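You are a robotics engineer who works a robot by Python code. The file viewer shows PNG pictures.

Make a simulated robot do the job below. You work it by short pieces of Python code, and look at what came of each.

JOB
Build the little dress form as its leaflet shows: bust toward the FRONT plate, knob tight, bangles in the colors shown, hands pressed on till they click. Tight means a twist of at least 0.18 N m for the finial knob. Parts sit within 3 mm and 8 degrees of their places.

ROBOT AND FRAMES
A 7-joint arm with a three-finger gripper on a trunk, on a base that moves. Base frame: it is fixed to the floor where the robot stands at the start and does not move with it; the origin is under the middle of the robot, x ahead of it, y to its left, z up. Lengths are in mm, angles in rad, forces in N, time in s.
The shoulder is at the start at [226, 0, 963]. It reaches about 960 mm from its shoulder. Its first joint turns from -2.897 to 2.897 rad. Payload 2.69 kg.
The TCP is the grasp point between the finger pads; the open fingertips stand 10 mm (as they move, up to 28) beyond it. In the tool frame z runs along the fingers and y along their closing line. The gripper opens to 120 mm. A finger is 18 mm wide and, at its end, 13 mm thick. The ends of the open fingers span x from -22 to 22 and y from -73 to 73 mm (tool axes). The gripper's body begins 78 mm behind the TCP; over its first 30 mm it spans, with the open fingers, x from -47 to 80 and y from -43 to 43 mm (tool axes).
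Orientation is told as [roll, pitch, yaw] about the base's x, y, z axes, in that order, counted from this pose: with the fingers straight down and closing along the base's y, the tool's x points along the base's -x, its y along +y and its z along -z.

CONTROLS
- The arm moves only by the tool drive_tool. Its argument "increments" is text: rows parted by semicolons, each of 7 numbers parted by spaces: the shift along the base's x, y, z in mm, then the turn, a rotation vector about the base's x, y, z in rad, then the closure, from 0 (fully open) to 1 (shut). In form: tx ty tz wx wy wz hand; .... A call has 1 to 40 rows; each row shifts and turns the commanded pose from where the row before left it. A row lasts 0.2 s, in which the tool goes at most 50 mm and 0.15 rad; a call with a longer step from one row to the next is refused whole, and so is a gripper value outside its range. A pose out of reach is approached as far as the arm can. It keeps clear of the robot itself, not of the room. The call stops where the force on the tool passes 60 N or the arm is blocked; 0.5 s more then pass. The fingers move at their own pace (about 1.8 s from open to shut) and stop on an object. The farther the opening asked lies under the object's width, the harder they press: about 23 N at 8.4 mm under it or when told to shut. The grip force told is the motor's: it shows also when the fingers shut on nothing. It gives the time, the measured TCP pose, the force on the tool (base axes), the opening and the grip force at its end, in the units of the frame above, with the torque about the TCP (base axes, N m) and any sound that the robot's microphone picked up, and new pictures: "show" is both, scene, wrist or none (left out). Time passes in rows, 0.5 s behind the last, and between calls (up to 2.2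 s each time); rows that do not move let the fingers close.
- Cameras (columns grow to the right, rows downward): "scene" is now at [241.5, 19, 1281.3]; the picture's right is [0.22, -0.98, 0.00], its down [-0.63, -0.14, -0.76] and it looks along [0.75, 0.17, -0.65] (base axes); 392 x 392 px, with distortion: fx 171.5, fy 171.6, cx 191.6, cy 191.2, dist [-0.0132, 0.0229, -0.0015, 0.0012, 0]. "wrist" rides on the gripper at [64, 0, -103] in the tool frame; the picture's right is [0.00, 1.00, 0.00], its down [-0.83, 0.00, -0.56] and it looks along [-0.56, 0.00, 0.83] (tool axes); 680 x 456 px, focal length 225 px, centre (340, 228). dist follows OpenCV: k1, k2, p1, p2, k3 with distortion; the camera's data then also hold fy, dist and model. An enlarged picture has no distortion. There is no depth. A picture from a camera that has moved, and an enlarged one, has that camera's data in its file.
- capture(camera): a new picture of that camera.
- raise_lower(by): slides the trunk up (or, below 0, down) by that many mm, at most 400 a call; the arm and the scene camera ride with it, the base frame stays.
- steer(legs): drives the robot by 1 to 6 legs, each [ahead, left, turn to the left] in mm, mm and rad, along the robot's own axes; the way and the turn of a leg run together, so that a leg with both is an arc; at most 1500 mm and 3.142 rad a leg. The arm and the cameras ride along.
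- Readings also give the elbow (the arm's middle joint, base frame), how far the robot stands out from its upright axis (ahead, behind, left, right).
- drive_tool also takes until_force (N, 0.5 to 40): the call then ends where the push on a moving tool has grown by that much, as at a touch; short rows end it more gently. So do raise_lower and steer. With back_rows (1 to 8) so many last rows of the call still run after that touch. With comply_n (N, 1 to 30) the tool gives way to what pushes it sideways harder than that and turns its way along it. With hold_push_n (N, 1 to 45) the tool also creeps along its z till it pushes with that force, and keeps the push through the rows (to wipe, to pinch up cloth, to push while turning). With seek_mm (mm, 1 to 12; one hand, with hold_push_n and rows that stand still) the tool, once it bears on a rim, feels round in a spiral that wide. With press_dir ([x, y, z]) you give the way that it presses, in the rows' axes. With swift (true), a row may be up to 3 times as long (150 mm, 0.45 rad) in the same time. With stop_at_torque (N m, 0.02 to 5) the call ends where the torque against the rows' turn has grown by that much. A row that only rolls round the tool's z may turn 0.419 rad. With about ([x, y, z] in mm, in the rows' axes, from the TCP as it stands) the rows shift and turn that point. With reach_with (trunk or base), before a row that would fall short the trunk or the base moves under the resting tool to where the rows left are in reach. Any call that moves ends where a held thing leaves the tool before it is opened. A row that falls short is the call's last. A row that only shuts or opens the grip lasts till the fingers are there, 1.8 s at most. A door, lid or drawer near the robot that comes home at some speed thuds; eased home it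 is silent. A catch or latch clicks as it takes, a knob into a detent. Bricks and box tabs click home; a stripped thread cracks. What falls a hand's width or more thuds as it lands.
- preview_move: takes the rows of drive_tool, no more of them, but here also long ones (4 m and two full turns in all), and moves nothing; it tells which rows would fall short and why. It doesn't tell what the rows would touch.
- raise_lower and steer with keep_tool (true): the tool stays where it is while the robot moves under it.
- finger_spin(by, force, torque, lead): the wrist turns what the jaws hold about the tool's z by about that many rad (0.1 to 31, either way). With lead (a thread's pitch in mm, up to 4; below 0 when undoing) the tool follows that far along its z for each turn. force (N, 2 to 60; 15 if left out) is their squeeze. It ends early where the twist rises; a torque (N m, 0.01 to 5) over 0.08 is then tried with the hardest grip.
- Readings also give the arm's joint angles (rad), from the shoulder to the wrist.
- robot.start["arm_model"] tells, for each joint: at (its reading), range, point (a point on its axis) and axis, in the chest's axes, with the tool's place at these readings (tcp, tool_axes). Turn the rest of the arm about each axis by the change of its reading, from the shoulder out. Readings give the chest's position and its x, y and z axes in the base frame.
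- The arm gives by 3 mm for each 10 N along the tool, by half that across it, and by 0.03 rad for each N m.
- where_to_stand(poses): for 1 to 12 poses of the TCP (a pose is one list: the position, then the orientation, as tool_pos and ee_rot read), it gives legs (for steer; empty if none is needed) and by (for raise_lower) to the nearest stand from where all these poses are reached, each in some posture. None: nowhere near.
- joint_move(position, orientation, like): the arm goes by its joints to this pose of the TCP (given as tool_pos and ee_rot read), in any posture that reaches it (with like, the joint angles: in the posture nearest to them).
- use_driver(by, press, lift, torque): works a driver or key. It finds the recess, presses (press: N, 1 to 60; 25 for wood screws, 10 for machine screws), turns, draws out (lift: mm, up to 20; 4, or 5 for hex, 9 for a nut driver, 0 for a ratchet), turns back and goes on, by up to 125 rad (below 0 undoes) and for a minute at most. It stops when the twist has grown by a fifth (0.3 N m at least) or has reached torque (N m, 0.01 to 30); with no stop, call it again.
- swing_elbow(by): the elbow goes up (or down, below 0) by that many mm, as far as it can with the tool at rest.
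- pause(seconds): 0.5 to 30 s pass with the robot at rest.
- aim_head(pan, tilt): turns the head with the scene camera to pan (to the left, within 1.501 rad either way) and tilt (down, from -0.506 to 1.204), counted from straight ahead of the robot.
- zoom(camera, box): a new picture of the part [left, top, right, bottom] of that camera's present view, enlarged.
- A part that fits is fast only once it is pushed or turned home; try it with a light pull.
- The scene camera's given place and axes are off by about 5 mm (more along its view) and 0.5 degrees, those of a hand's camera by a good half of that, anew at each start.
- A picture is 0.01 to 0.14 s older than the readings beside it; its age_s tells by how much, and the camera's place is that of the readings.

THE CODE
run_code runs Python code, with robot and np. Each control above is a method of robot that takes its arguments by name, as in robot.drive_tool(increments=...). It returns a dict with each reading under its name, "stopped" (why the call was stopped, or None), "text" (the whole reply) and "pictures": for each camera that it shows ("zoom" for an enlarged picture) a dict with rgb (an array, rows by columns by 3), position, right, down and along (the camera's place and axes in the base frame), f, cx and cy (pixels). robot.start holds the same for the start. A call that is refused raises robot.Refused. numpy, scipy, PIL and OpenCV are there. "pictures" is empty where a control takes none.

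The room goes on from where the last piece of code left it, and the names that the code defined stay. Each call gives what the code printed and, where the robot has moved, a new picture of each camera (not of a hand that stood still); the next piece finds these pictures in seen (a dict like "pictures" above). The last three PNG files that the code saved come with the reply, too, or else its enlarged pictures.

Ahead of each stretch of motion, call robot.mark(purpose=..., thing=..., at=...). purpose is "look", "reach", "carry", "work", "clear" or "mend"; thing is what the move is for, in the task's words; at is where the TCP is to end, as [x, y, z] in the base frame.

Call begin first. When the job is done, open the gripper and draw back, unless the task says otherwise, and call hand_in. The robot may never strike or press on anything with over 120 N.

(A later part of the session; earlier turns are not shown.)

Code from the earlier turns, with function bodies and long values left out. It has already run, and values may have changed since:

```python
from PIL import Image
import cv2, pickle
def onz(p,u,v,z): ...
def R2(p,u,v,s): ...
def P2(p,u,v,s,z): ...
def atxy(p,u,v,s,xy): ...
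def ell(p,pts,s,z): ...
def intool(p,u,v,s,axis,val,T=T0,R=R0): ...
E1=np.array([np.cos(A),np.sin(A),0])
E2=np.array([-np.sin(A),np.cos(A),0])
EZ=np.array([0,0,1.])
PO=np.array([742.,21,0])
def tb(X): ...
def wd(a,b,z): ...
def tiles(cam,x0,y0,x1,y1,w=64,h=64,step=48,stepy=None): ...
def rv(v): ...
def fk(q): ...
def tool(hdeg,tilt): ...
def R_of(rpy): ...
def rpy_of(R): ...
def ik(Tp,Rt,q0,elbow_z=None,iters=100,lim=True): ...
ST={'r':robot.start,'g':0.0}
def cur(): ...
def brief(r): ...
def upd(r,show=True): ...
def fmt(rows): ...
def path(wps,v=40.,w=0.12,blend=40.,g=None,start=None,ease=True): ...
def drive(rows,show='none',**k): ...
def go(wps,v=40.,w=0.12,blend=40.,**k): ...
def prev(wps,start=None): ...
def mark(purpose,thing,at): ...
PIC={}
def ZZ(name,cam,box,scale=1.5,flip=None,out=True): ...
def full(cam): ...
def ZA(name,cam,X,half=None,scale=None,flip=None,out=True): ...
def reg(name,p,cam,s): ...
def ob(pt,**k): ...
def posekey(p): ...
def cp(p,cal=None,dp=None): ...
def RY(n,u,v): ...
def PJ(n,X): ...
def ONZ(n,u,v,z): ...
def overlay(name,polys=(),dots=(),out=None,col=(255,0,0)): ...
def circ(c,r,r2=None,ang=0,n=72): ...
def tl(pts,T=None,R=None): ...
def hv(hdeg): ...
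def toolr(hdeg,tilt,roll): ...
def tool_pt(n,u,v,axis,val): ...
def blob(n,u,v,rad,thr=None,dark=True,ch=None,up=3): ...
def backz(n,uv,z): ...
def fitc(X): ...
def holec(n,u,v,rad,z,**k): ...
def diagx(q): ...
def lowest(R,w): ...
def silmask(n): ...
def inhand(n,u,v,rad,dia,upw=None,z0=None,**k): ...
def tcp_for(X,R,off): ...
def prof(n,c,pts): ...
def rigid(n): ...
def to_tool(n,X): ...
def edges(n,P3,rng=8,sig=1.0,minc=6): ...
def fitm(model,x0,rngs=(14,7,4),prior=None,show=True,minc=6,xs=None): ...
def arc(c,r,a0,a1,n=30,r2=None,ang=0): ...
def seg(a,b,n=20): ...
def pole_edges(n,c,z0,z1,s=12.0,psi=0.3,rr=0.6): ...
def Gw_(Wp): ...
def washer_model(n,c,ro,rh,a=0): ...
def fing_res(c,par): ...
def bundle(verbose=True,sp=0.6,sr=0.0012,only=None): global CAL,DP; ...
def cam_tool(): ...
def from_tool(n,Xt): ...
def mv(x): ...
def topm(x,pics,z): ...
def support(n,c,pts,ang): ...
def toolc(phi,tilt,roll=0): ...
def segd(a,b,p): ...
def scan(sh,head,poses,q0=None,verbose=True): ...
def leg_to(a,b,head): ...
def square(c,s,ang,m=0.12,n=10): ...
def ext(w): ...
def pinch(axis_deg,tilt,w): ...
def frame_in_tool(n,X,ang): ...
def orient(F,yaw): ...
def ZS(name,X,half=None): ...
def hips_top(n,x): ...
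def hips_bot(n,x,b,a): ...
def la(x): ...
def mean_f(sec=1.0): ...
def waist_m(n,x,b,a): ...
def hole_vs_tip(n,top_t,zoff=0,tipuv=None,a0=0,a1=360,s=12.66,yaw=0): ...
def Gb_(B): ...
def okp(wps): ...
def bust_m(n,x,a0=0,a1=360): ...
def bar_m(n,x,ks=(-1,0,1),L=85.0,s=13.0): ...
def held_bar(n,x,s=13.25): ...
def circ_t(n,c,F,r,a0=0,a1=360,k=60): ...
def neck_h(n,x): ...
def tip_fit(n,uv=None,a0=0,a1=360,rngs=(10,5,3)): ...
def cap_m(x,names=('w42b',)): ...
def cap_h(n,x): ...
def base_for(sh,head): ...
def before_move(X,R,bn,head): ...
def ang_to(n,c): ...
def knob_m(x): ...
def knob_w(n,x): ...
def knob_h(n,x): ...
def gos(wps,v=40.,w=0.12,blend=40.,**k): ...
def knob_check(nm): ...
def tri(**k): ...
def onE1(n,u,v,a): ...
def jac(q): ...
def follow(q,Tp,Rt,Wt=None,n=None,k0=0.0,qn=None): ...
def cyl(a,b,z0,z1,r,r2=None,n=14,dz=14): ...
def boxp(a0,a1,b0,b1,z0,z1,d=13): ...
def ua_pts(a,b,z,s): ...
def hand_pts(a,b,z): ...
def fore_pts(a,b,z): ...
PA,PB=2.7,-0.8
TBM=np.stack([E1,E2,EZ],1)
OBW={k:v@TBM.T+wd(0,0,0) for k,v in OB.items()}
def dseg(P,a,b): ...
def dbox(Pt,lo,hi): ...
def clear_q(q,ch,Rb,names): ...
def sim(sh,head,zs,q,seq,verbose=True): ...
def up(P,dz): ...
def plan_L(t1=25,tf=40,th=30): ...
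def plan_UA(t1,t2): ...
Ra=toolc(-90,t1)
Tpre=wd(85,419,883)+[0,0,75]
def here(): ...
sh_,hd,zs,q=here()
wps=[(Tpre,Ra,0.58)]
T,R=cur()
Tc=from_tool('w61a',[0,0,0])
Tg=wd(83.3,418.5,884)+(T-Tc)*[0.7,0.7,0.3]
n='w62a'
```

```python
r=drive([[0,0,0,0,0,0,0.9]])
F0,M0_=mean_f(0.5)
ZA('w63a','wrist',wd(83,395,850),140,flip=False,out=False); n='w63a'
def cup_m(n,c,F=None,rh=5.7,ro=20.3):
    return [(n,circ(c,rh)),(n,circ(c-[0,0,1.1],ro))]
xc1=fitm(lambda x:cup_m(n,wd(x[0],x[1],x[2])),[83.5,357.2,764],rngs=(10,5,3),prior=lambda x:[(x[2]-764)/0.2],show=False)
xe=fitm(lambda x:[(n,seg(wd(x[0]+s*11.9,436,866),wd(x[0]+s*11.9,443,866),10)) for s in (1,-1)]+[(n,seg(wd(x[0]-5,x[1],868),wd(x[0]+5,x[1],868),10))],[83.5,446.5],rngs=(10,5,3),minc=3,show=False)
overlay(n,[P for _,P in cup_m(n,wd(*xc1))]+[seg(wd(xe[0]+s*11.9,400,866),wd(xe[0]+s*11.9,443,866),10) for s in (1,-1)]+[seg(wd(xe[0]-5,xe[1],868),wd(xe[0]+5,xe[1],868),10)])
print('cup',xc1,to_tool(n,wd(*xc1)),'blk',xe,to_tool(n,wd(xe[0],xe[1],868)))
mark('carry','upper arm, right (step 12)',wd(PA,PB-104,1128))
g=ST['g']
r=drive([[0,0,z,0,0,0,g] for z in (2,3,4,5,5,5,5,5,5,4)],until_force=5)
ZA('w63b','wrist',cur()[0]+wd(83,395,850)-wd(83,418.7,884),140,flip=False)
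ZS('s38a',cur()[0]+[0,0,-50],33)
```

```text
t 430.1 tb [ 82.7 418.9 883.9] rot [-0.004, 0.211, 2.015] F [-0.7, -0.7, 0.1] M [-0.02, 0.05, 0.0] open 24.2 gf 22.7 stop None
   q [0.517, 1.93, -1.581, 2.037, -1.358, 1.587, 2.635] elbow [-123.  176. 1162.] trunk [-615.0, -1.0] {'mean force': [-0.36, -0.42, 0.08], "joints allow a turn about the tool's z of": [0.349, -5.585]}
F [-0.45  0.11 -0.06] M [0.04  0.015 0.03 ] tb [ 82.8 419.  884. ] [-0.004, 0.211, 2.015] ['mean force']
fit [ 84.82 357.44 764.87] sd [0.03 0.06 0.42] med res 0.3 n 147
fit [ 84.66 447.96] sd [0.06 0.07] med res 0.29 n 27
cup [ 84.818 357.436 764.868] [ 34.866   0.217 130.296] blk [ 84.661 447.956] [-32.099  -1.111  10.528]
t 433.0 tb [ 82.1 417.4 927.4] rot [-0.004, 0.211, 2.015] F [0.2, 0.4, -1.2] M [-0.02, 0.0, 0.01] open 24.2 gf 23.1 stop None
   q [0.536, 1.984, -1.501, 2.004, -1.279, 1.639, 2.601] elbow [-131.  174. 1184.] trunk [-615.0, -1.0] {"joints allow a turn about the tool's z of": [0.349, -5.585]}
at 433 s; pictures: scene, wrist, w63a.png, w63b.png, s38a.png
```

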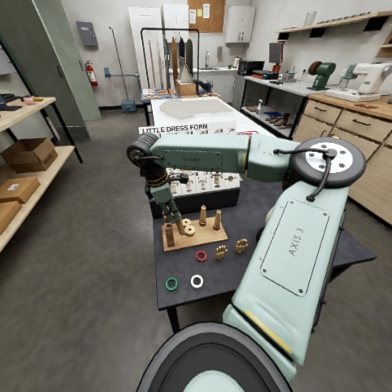

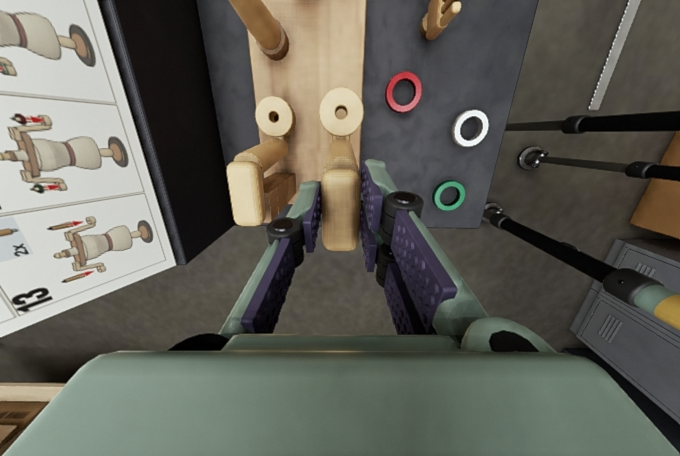

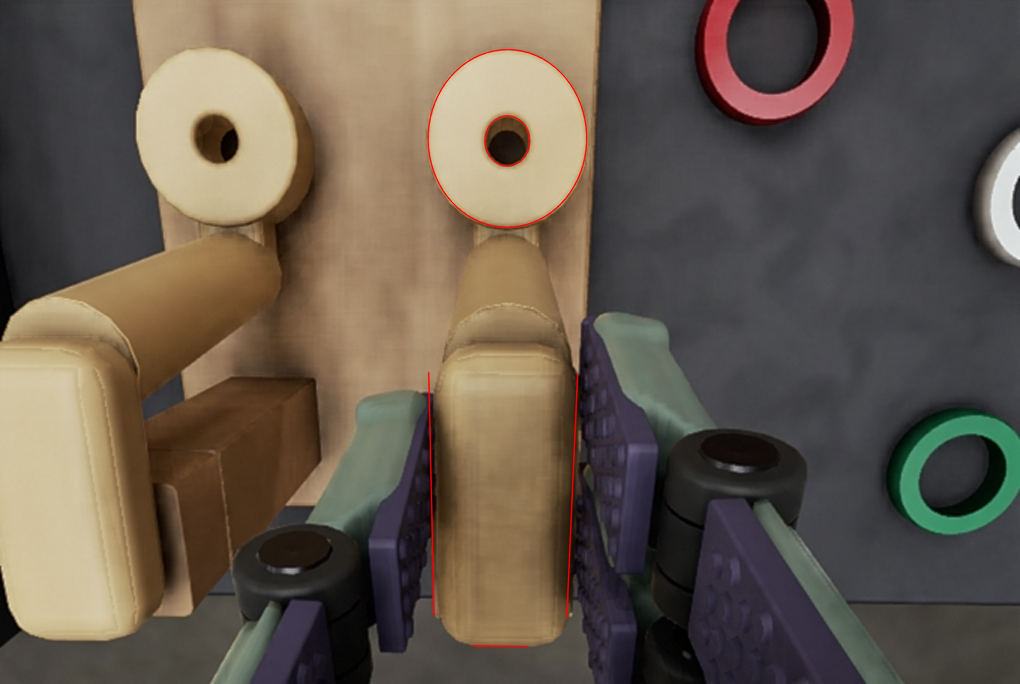

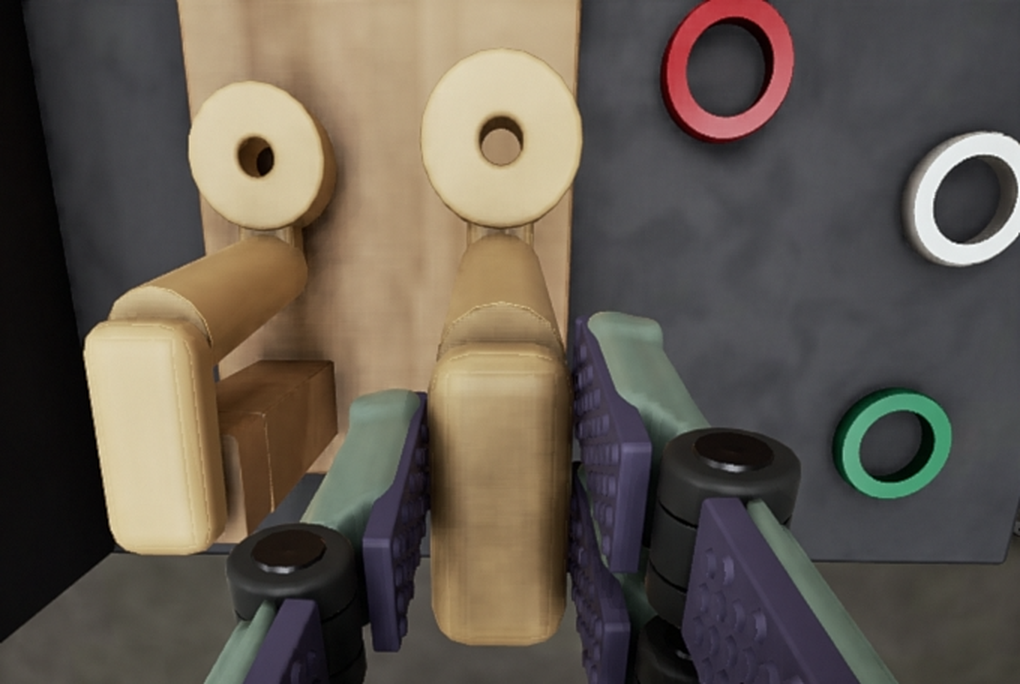

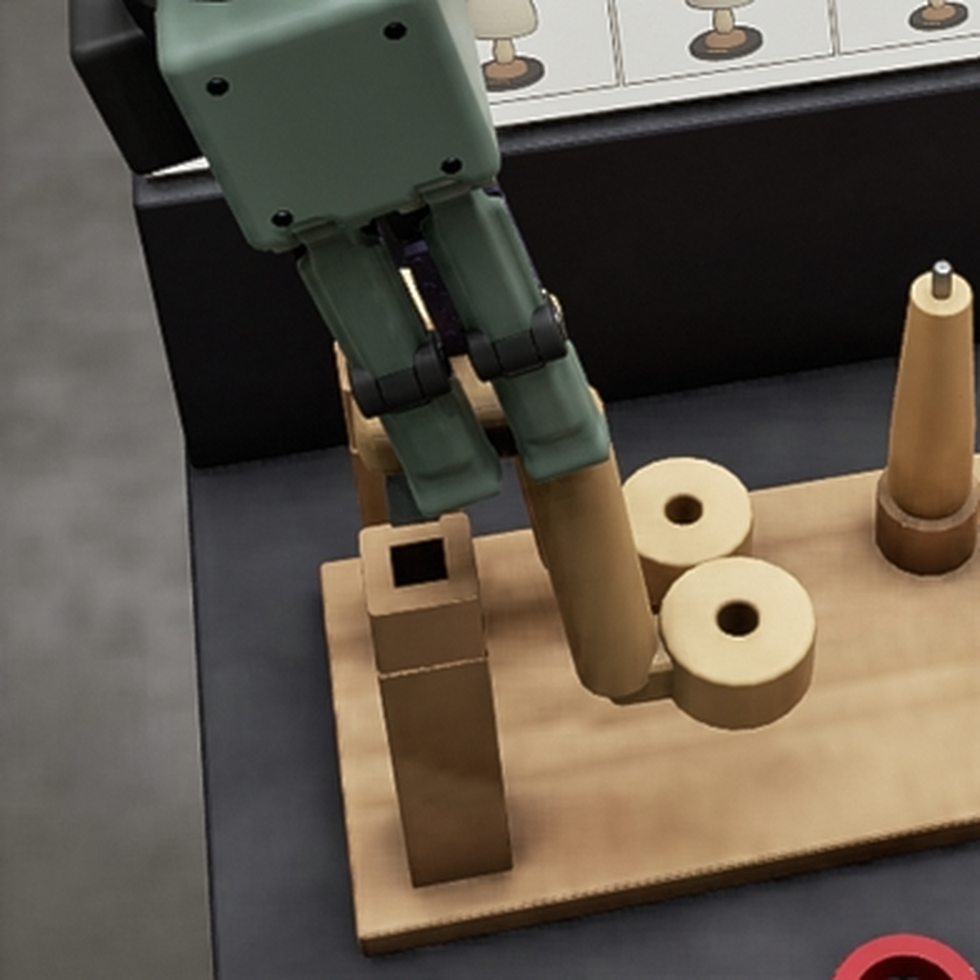

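```python
def crop(n,u,v,h=110,gamma=0.7,polys=(),out='crop'):
    p=PIC[n]; s=p['s']; k=900/(2*h)
    M=np.array([[k*s,0,-(u-h)*k+(k*s-1)/2],[0,k*s,-(v-h)*k+(k*s-1)/2]])
    im=cv2.warpAffine(p['rgb'],M,(900,900),flags=cv2.INTER_CUBIC); im=(255*(im/255.)**gamma).astype(np.uint8)
    for P in polys:
        uv=(PJ(n,np.array(P))-[u-h,v-h])*k-0.5; cv2.polylines(im,[np.round(uv*16).astype(np.int32)],False,(255,0,0),1,cv2.LINE_AA,4)
    Image.fromarray(im).save(out+'.png'); return lambda x,y:(u-h+x/k,v-h+y/k)
n='s38a'
xp=fitm(lambda x:[(n,P) for P in square(wd(x[0],x[1],850.5),x[2],0)+square(wd(x[0],x[1],850.5),x[3],0)[1:]],[84.5,436.3,14.5,27.7],rngs=(8,5,3),show=False)
cf=crop(n,420,520,polys=square(wd(xp[0],xp[1],850.5),xp[2],0))
n='w63b'
Tw=from_tool(n,[34.866,0.217,130.296]); 
xc=fitm(lambda x:cup_m(n,wd(x[0],x[1],x[2])),list(tb(Tw)),rngs=(10,5,3),prior=lambda x:[(x[2]-tb(Tw)[2])/0.05],show=False); print(to_tool(n,wd(*xc)))
```

```text
fit [ 86.06 436.02  13.21  28.14] sd [0.07 0.05 0.09 0.16] med res 0.07 n 68
fit [ 84.88 356.23 808.36] sd [0.04 0.04 0.05] med res 0.58 n 147
[ 34.68    0.221 130.253]
at 433 s; pictures: crop.png
```

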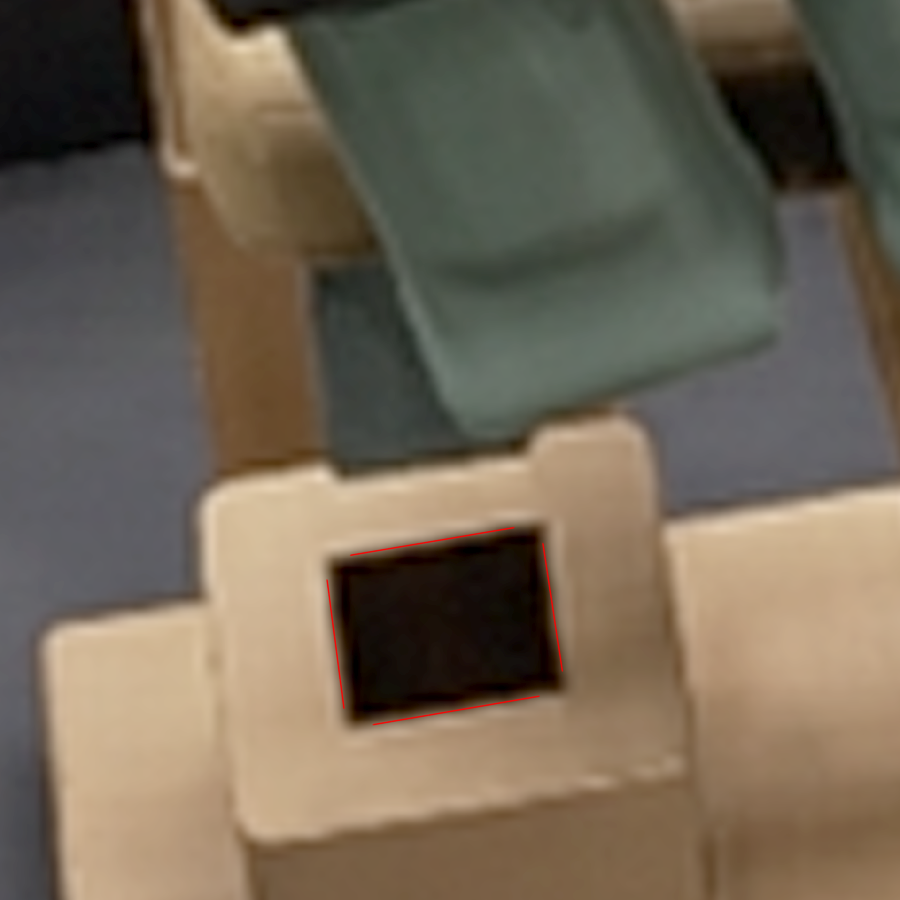

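```python
n='s38a'
pl_=onE1(n,*cf(333,478),86.06-0.3-6); pr_=onE1(n,*cf(530,456),86.06-0.3-6); pt_=onE1(n,*cf(310,270),86.06-0.3-6); print(pl_,pr_,pt_)
xcs=fitm(lambda x:cup_m(n,wd(x[0],x[1],x[2])),[85.5,356.3,807.5],rngs=(8,5,3),prior=lambda x:[(x[0]-86.0)/0.02],show=False)
print('peg end - cup',(pl_+pr_)/2-xcs, tb(cur()[0]))
```

```text
[ 79.8 441.3 873.2] [ 79.8 429.7 872.2] [ 79.8 440.8 891.6]
fit [ 86.   355.16 805.91] sd [0.02 0.05 0.07] med res 0.43 n 135
peg end - cup [-6.2   80.337 66.79 ] [ 82.098 417.412 927.4  ]
at 433 s; pictures: none, as the robot has not moved
```

```python
n='w63b'; cupw=wd(*xc); PE=to_tool(n,cupw+E1*(-0.15)+E2*80.3+[0,0,66.8]); CU=to_tool(n,cupw)
Fw=rv(E1*0.026)@np.stack([hv(-90),hv(0),EZ],1); print('up',tb(PO+Fw[:,2]).round(3))
UF=np.stack([to_tool(n,cupw+Fw[:,k])-CU for k in range(3)],1); print(PE,UF)
HR=wd(2.55,-1.0,1095)-hv(90.4)*85; HL=wd(2.55,-1.0,1095)+hv(90.4)*85; print(tb(HR),tb(HL))
Rp=orient(UF,-89.6); Th=tcp_for(HR+[0,0,5],Rp,PE); print(tb(Th))
wps=[(wd(20,410,1030),Ra),(wd(-130,210,1145),Rp),(wd(-125,-118,1162),Rp),(Th-E2*10+[0,0,7]-E1*10,Rp),(Th,Rp)]
sh_,hd,zs,q=here()
sim(sh_,hd,zs,q,[('carry',[w[:2] for w in wps]+[(Th-[0,0,27],Rp)],['torso','leaflet','posts','ua2','fA','fB'])])
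def part_clear(wps,Pt,names,v=12,blend=50):
    "least distance of held points Pt (tool frame) to the obstacles along the real path"
    from scipy.spatial import cKDTree
    tr=cKDTree(np.vstack([OBW[k] for k in names])); T,R=cur(); out=[]
    for row in path(wps,v,0.04,blend):
        T=T+row[:3]; R=rv(row[3:6])@R; out.append(tr.query(Pt@R.T+T)[0].min())
    return np.array(out)
Pw=ua_pts(84.7,436.5,895,-1)@TBM.T+wd(0,0,0); UAP=(Pw-cur()[0])@cur()[1]
print(part_clear(wps,UAP,['torso','ua2','fA','fB','h1','h2'],blend=70).round(0))
print(robot.preview_move(increments=fmt(path(wps,40,0.12,70)))['text'])
```

```text
up [ 0.    -0.026  1.   ]
[-29.909  -0.643  48.169] [[ 0.972  0.01   0.234]
 [ 0.011 -1.    -0.002]
 [ 0.234  0.005 -0.972]]
[   3.143  -85.998 1095.   ] [   1.957   83.998 1095.   ]
[   2.693 -103.814 1153.83 ]
  carry     err    0 arm   83 fore/torso    hand   29 box/torso     [ 1.05  2.   -1.31  0.98 -1.56  1.91  1.08] elbow [-284.  105. 1194.]
[ 39.  46.  57.  68.  74.  73.  72.  73.  75.  77.  80.  83.  87.  91.  96. 100. 105. 110. 116. 120. 126. 131. 137. 139. 132. 127. 122. 118. 114.
 110. 106. 102.  98.  93.  87.  82.  76.  71.  66.  59.  54.  51.  47.  44.  43.  41.  41.  43.  44.  46.  50.  51.  54.  57.  61.  66.  71.  76.
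  77.  77.  77.  76.  71.  65.  57.  49.  40.  32.  27.  23.  23.  19.  17.  15.]
would fall short: row 10, 11, 12, 13, 14, 15, 16, 17, 18, 19 (row 10: the arm would meet the robot's body; short by 12.0 mm and 0.0 rad; another posture of the arm reaches the last pose; with reach_with the robot looks for a place from which the rows are in reach)
at 433 s; pictures: scene, wrist
```

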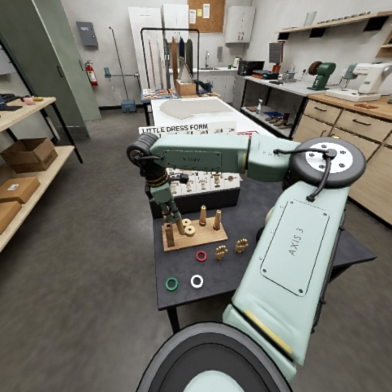

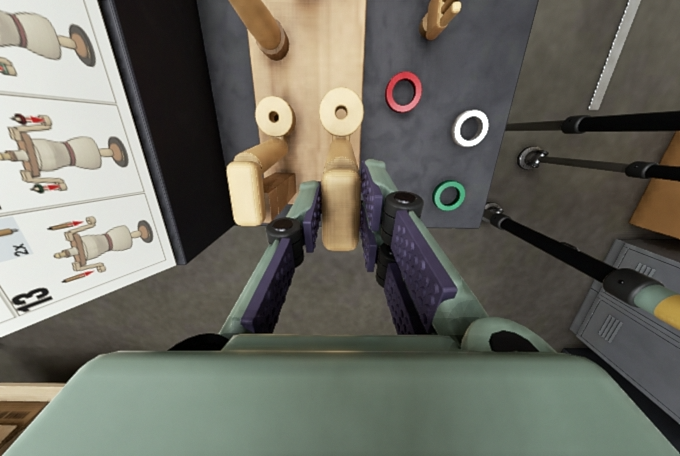

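```python
for w1,w2 in (((20,340,1040),(-120,170,1110)),((10,320,1020),(-125,160,1080)),((0,330,1000),(-130,170,1050))):
    wps=[(wd(*w1),Ra),(wd(*w2),Rp),(wd(-125,-118,1162),Rp),(Th-E2*10+[0,0,7]-E1*10,Rp),(Th,Rp)]
    print(part_clear(wps,UAP,['torso','ua2','fA','fB','h1','h2'],blend=60)[3:-8].min().round(0), robot.preview_move(increments=fmt(path(wps,40,0.12,60)))['text'])
    sim(sh_,hd,zs,q,[('carry',[w[:2] for w in wps]+[(Th-[0,0,27],Rp)],['torso','leaflet','posts','ua2','fA','fB'])])
```

```text
35.0 every row is in reach
  carry     err    0 arm   82 fore/torso    hand   29 box/torso     [ 1.05  1.99 -1.29  0.98 -1.59  1.92  1.08] elbow [-282.  104. 1191.]
37.0 every row is in reach
  carry     err    0 arm   81 fore/torso    hand   29 box/torso     [ 1.05  1.98 -1.27  0.98 -1.6   1.93  1.08] elbow [-282.  103. 1189.]
25.0 every row is in reach
  carry     err    0 arm   81 fore/torso    hand   29 box/torso     [ 1.04  1.97 -1.26  0.98 -1.61  1.93  1.08] elbow [-281.  102. 1187.]
at 433 s; pictures: scene, wrist
```

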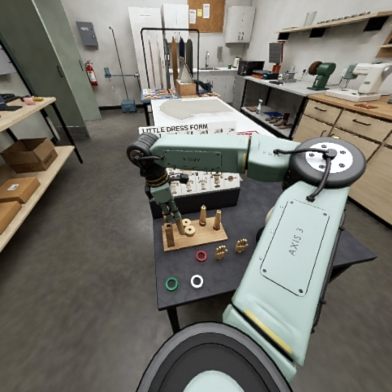

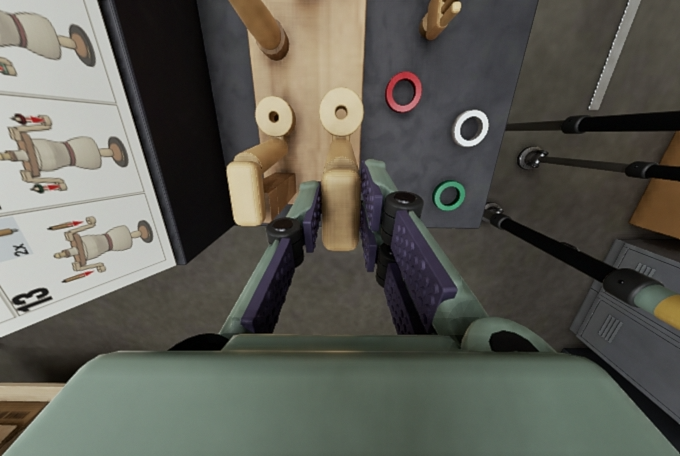

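```python
wps=[(wd(10,320,1020),Ra),(wd(-128,160,1080),Rp),(wd(-128,-120,1162),Rp),(Th-E2*10+[0,0,7]-E1*10,Rp),(Th,Rp)]
r=gos(wps,v=34,blend=60)
r=upd(robot.aim_head(pan=-0.15,tilt=0.62))
ZS('s39a',HR+[0,0,5],33)
ZA('w64a','wrist',HR+[0,0,10],170,flip=False)
print('peg end by TCP',tb(cur()[0]+cur()[1]@PE).round(1),'cam',tb(from_tool('w64a',PE)).round(1))
```

```text
t 438.7 tb [   4.4 -102.7 1153.3] rot [-0.003, 0.237, 2.017] F [-0.6, 0.5, -1.0] M [0.01, 0.0, 0.03] open 24.0 gf 22.9 stop None
   q [1.007, 2.028, -1.29, 0.892, -1.585, 1.948, 1.042] elbow [-272.  113. 1205.] trunk [-615.0, -1.0] {"joints allow a turn about the tool's z of": [1.92, -4.014]}
t 439.9 tb [   4.8 -102.5 1153.8] rot [-0.003, 0.237, 2.017] F [-0.4, 0.0, -0.4] M [0.06, -0.03, -0.02] open 24.0 gf 23.3 stop None
   q [1.004, 2.028, -1.292, 0.887, -1.585, 1.95, 1.04] elbow [-270.  113. 1208.] trunk [-615.0, -1.0] {}
peg end by TCP [   5.4  -84.8 1100. ] cam [   4.6  -85.7 1100. ]
at 440 s; pictures: scene, wrist, s39a.png, w64a.png
```

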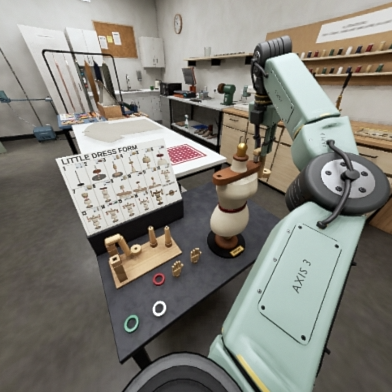

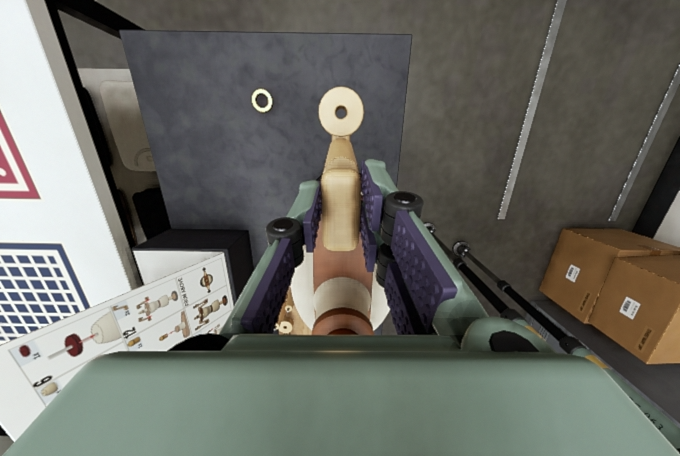

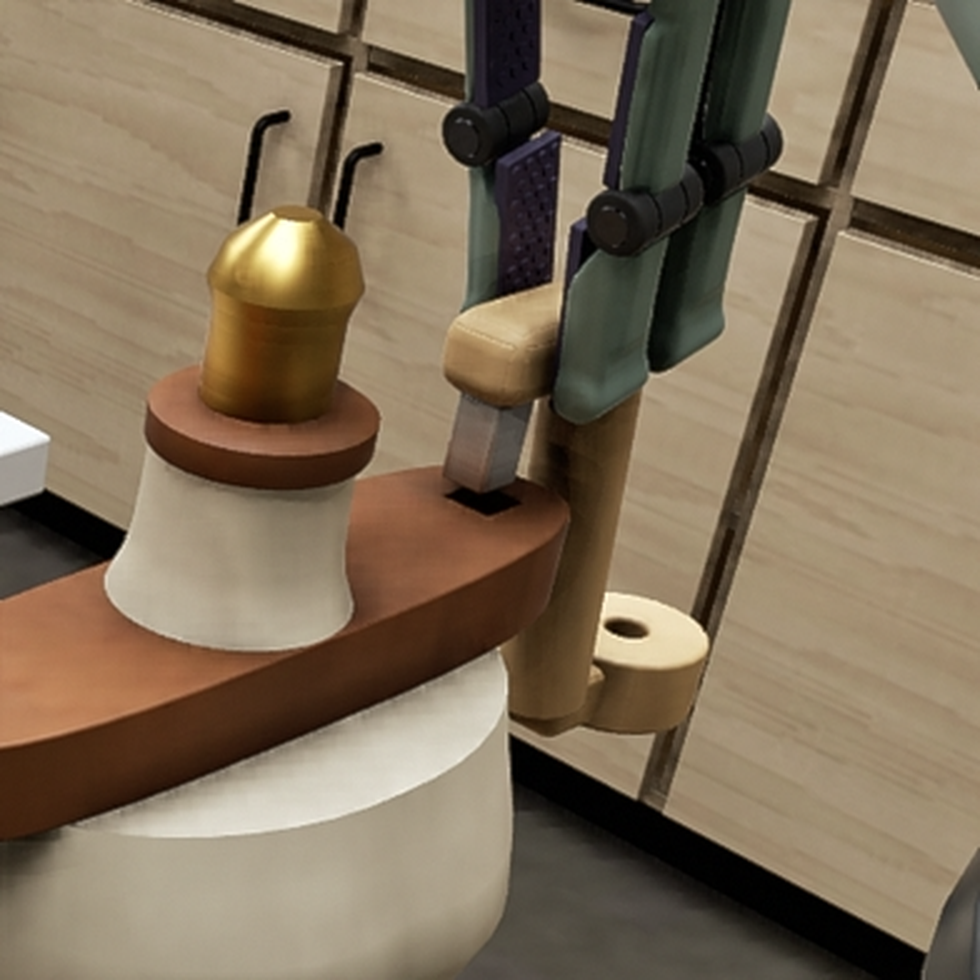

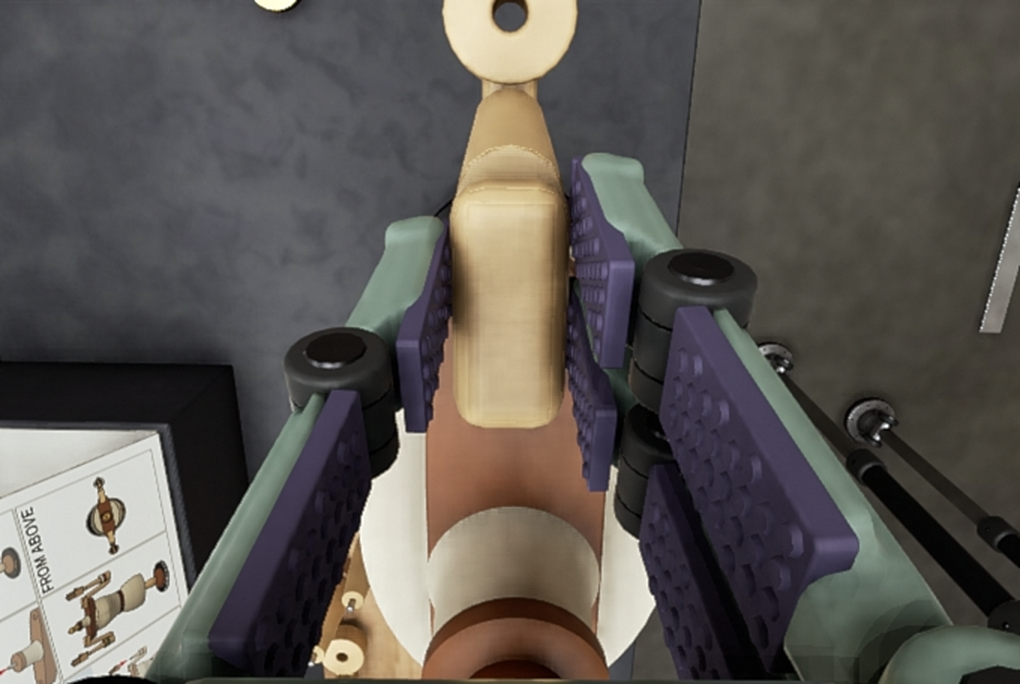

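```python
def peg_m(n,x,sgn=1,s=11.9):
    "visible lower edges and silhouette of a square peg, end centre x"
    c=wd(*x[:3]); o=cp(n)['position']; out=[]
    for P,dn in zip(square(c,s,0.4),(0,90,180,270)):
        if hv(dn)@(o-c)>0: out.append((n,P))
    return out+pole_edges(n,c*[1,1,0],c[2]+2,c[2]+12,s,0.4,0.3)
def peg_vs_hole(n,H,pe):
    xh=fitm(lambda x:[(n,P) for P,dn in zip(square(wd(x[0],x[1],1095),13.0,0.4),(0,90,180,270)) if hv(dn)@(cp(n)['position']-H)>0],list(tb(H)[:2]),rngs=(14,8,4),show=False)
    p0=tb(pe)+np.r_[xh-tb(H)[:2],0]
    xp=fitm(lambda x:peg_m(n,[x[0],x[1],p0[2]]),list(p0[:2]),rngs=(8,5,3),show=False,minc=4)
    d=xp-xh; lo=(H-cp(n)['position'])*[1,1,0]; lo/=np.linalg.norm(lo); la=np.cross(EZ,lo); dw=E1*d[0]+E2*d[1]
    print('peg-hole',d.round(2),'lateral %.2f along %.2f'%(dw@la,dw@lo),'lat dir',tb(PO+la).round(2))
    u,v=PJ(n,wd(*xh,1100))[0]; crop(n,u,v,90,0.8,square(wd(*xh,1095),13.0,0.4,m=0)+[P for _,P in peg_m(n,[*xp,p0[2]])]); return d
pe=(cur()[0]+cur()[1]@PE+from_tool('w64a',PE))/2
d=peg_vs_hole('s39a',HR,pe)
n='w64a'
x2=fitm(lambda x:[(n,arc(wd(x[0],x[1],1095),26.84,200,340,40))],[2.55,-1],rngs=(10,5,3),show=False)
x3=fitm(lambda x:[(n,arc(wd(x[0],x[1],1138.9),24,220,320,40))],[2.55,-1],rngs=(10,5,3),show=False)
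x4=fitm(lambda x:[(n,seg(wd(x[0]+s*x[1],-28,1094),wd(x[0]+s*x[1],-12,1094))) for s in (1,-1)],[2.55,26.3],rngs=(8,5,3),show=False)
overlay(n,[circ(wd(*x2,1095),26.84),circ(wd(*x3,1138.9),24)])
print('wrist: peg-hole',tb(from_tool(n,PE))[:2]-(x2+tb(HR)[:2]-[2.55,-1]), tb(from_tool(n,PE))[:2]-(x3+tb(HR)[:2]-[2.55,-1]))
```

```text
fit [  3.92 -88.28] sd [0.12 0.16] med res 0.04 n 20
fit [  6.   -86.93] sd [0.1  0.15] med res 0.01 n 59
peg-hole [2.09 1.35] lateral 2.48 along 0.07 lat dir [0.82 0.57 0.  ]
fit [ 1.85 -1.63] sd [0.1  0.07] med res 0.25 n 40
fit [ 1.37 -1.73] sd [0.09 0.05] med res 0.02 n 40
fit [ 1.31 26.92] sd [0.05 0.05] med res 0.29 n 40
wrist: peg-hole [2.199 0.895] [2.679 0.992]
at 440 s; pictures: crop.png, w64a.png
```

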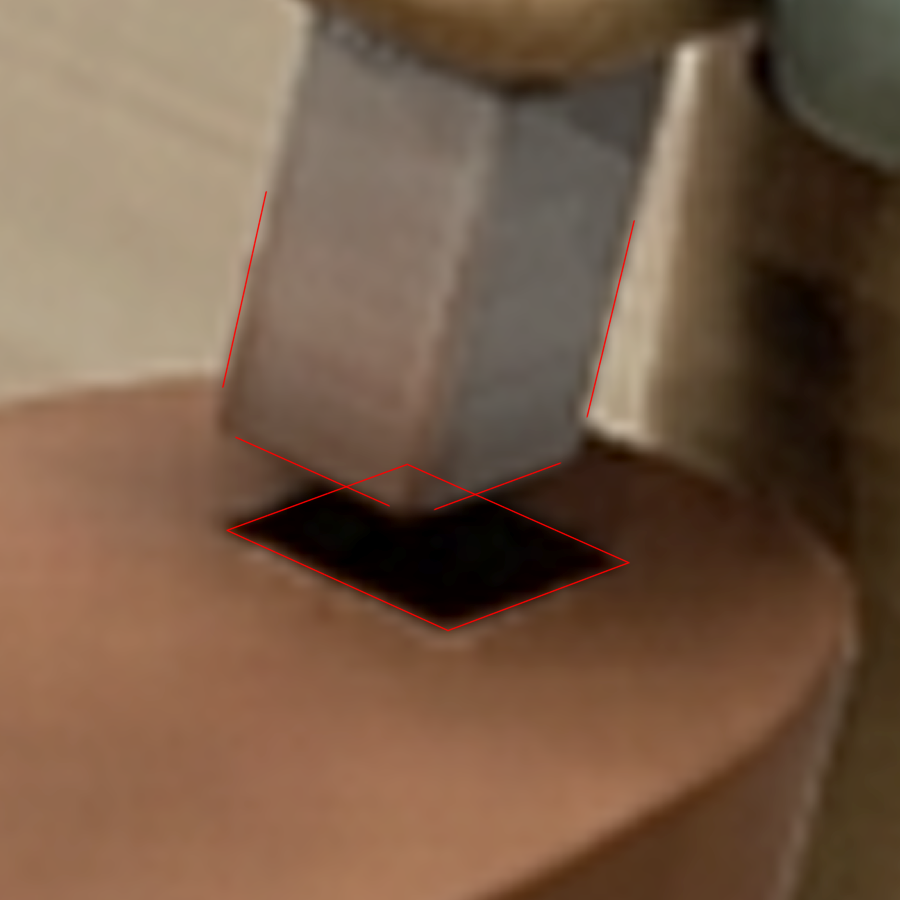

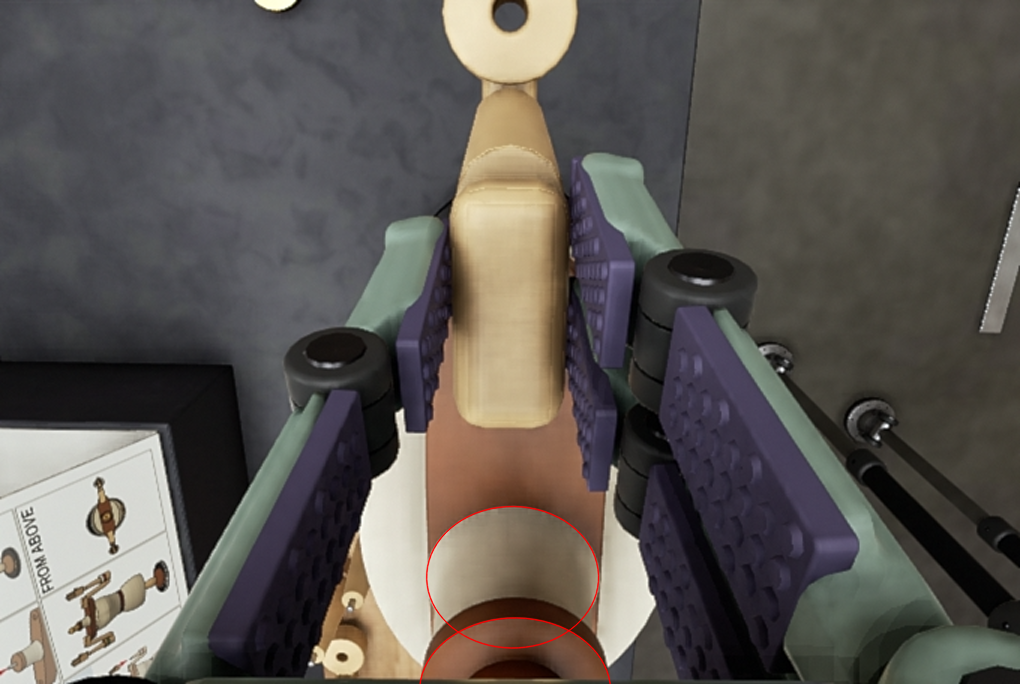

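```python
g=ST['g']; dd=-E1*1.7-E2*0.85
r=drive([list(dd*0.6+[0,0,-1.4])+[0,0,0,g],list(dd*0.4+[0,0,-1.4])+[0,0,0,g]])
def peg_meas(k,H):
    ZS('s%s'%k,H+[0,0,5],33); n='w%s'%k; ZA(n,'wrist',H+[0,0,10],170,flip=False,out=False)
    pe=(cur()[0]+cur()[1]@PE+from_tool(n,PE))/2; print('peg end',tb(pe).round(1))
    d=peg_vs_hole('s%s'%k,H,pe); a0=270 if tb(H)[1]<0 else 90
    x2=fitm(lambda x:[(n,arc(wd(x[0],x[1],1095),26.84,a0-70,a0+70,40))],[2.55,-1],rngs=(10,5,3),show=False)
    dw=tb(from_tool(n,PE))[:2]-(x2+tb(H)[:2]-[2.55,-1]); print('wrist: peg-hole',dw.round(2)); return d,dw
d,dw=peg_meas('65',HR)
```

```text
t 440.8 tb [   2.6 -101.6 1150.4] rot [-0.003, 0.237, 2.017] F [0.3, -0.1, -0.2] M [0.0, 0.03, 0.03] open 24.0 gf 23.3 stop None
   q [1.016, 2.025, -1.288, 0.904, -1.583, 1.946, 1.045] elbow [-269.  112. 1202.] trunk [-615.0, -1.0] {"joints allow a turn about the tool's z of": [1.92, -4.014]}
peg end [   3.6  -84.5 1096.6]
fit [  7.82 -88.13] sd [0.16 0.21] med res 0.42 n 17
fit [  6.56 -84.58] sd [0.24 0.21] med res 0.5 n 15
peg-hole [-1.27  3.55] lateral 0.96 along -3.64 lat dir [0.82 0.57 0.  ]
fit [ 2.89 -1.1 ] sd [0.09 0.07] med res 0.06 n 40
wrist: peg-hole [0.57 0.9 ]
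at 441 s; pictures: scene, wrist, s65.png, crop.png
```

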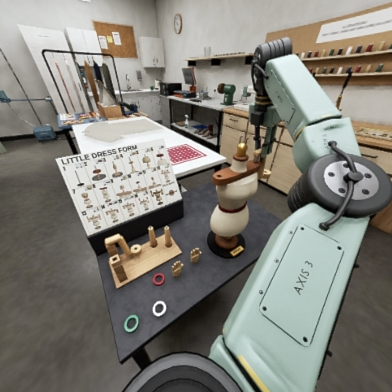

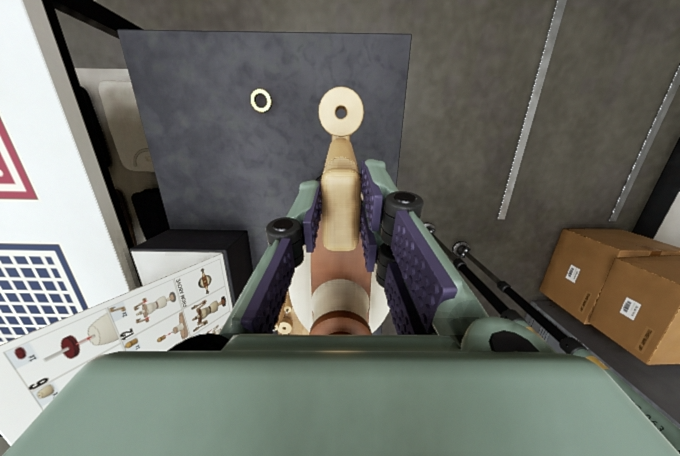

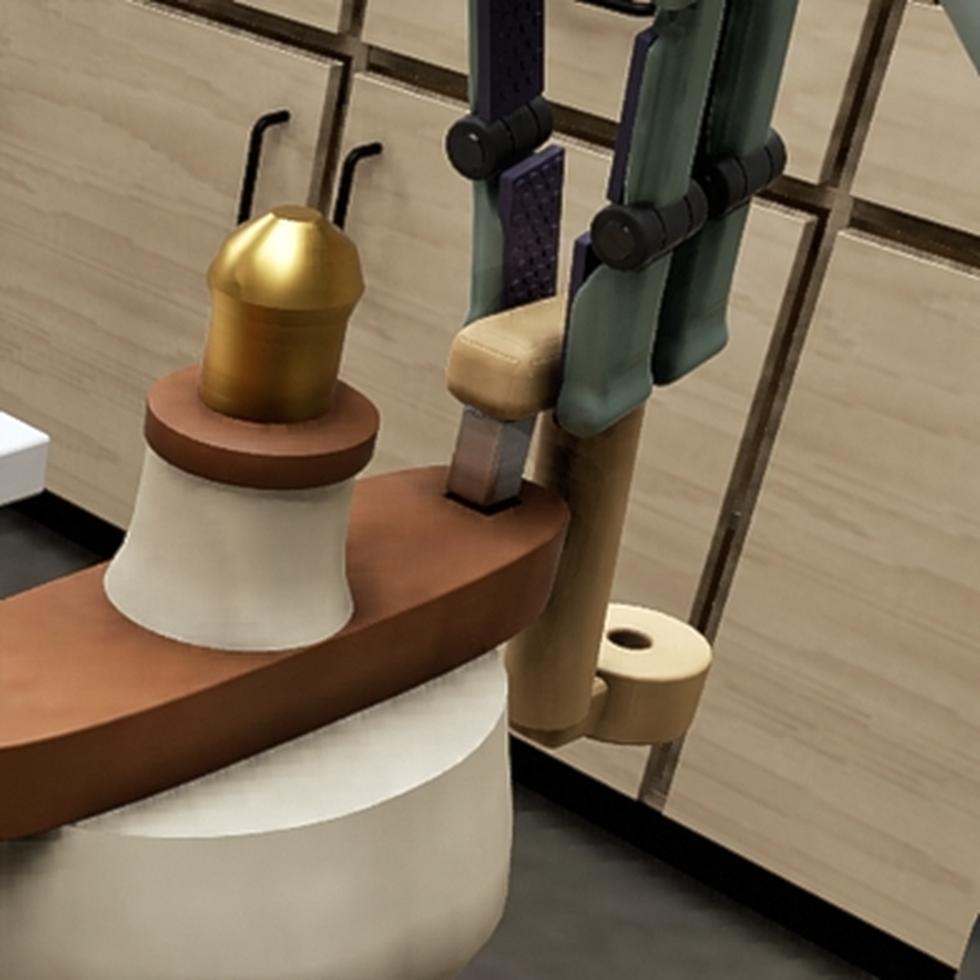

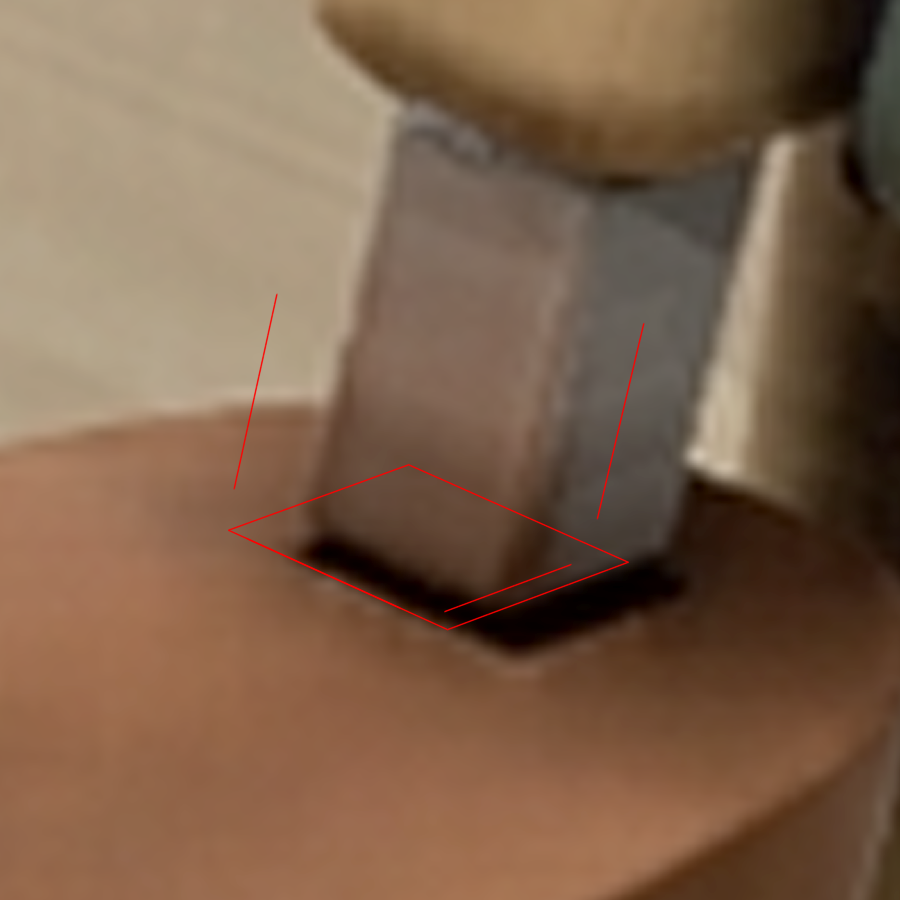

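```python
dd=-E1*0.5-E2*0.8
rows=[list(dd+[0,0,-0.3])+[0,0,0,g]]+[[0,0,-z,0,0,0,g] for z in (0.8,1,1.2,1.5,2,2.5,3,3,3,3,2,1.5,1)]
r=drive(rows,until_force=3.5)
F,M=mean_f(0.5)
ZS('s66',HR+[0,0,5],33)
n='w66'; ZA(n,'wrist',HR+[0,0,10],170,flip=False,out=False)
x2=fitm(lambda x:[(n,arc(wd(x[0],x[1],1095),26.84,200,340,40))],[2.55,-1],rngs=(10,5,3),show=False)
print(tb(from_tool(n,PE)),tb(from_tool(n,PE))[:2]-(x2+tb(HR)[:2]-[2.55,-1]))
```

```text
t 442.6 tb [   1.1 -103.2 1148.9] rot [-0.003, 0.231, 2.018] F [-0.3, 0.7, 0.4] M [0.06, -0.02, 0.0] open 24.0 gf 22.9 stop stopped in row 7: the force on the tool changed by as much as was asked; the commanded pose now lies on the row's line, as far along as the tool got
   q [1.021, 2.021, -1.288, 0.906, -1.583, 1.943, 1.044] elbow [-273.  109. 1203.] trunk [-615.0, -2.0] {"joints allow a turn about the tool's z of": [1.92, -4.014], 'stopped in row 7': "the force on the tool changed by as much as was asked; the commanded pose now lies on the row's line, as far along as the tool got"}
F [ 0.61  0.24 -0.13] M [ 0.03   0.041 -0.01 ] tb [   0.3 -104.3 1148.7] [-0.005, 0.235, 2.017] ['mean force']
fit [2.53 0.27] sd [0.1  0.07] med res 0.27 n 40
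[   1.769  -86.241 1096.144] [-1.352 -1.517]
at 443 s; pictures: scene, wrist, s66.png
```

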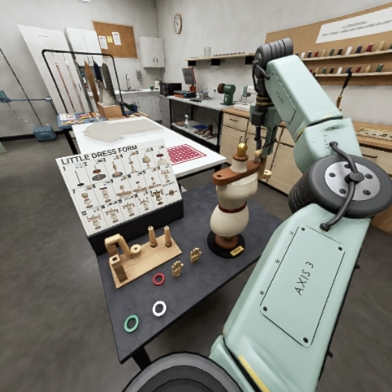

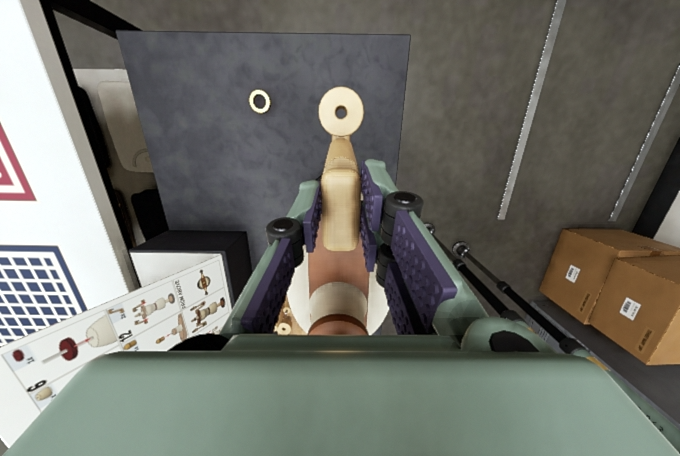

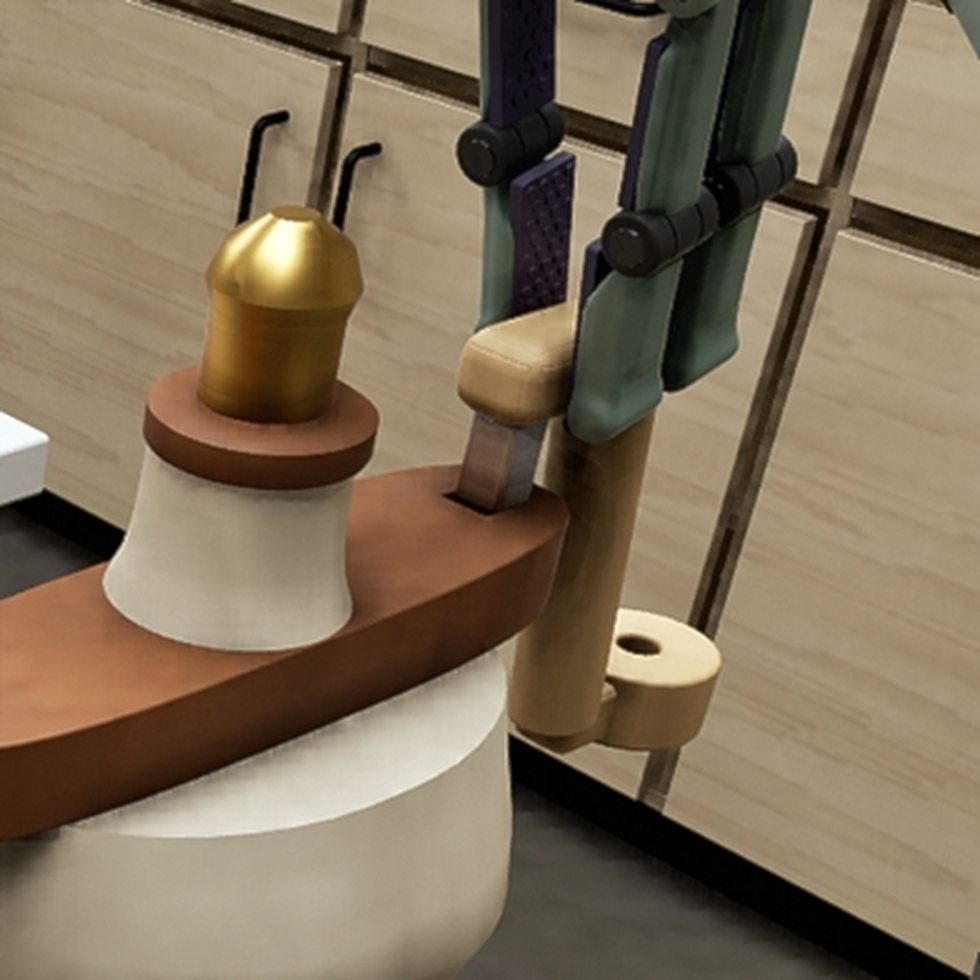

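```python
dd=E1*1.2+E2*1.35
rows=[list(dd/4)+[0,0,0,g]]*4+[[0,0,0,0,0,0,g]]*8
r=drive(rows,hold_push_n=3,press_dir=[0,0,-1]); print(r['text'])
ZS('s67',HR+[0,0,5],33)
n='w67'; ZA(n,'wrist',HR+[0,0,10],170,flip=False,out=False)
x2=fitm(lambda x:[(n,arc(wd(x[0],x[1],1095),26.84,215,325,40))],[2.55,-1],rngs=(10,5,3),show=False)
print(tb(from_tool(n,PE)),tb(from_tool(n,PE))[:2]-(x2+tb(HR)[:2]-[2.55,-1]))
```

```text
t 445.9 tb [   2.2 -101.5 1139.4] rot [-0.005, 0.233, 2.017] F [0.7, 0.7, -1.1] M [0.03, 0.03, 0.0] open 24.0 gf 21.9 stop None
   q [1.037, 2.005, -1.288, 0.944, -1.58, 1.932, 1.066] elbow [-277.  107. 1199.] trunk [-615.0, -2.0] {'mean force': [0.13, 0.51, -0.17], "joints allow a turn about the tool's z of": [1.92, -4.014]}
time: 445.9
tool_pos: [786.9, -70.1, 1139.4]
ee_rot: [-0.005, 0.233, 2.017]
force: [0.7, 0.7, -1.1]
mean force: [0.13, 0.51, -0.17]
ft_torque: [0.03, 0.03, 0.0]
opening: 24.0
gripper_force: 21.9
joint angles: [1.037, 2.005, -1.288, 0.944, -1.58, 1.932, 1.066]
elbow: [446.0, 1.4, 1199.3]
joints allow a turn about the tool's z of: [1.92, -4.014]
trunk travel left (down, up): [-615.0, -2.0]
robot x, y, heading: [24.9, 258.1, 0.011]
stands out: [802.0, 306.0, 306.0, 393.0]
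chest position: [148.0, 257.6, 1037.3]
chest axes: [[0.9999, 0.0103, 0.0], [-0.0103, 0.9999, 0.0], [0.0, 0.0, 1.0]]
head pan, tilt: [-0.152, 0.618]
fit [2.68 0.12] sd [0.1  0.06] med res 0.03 n 40
[   2.976  -84.678 1086.393] [-0.296  0.202]
at 446 s; pictures: scene, wrist, s67.png
```

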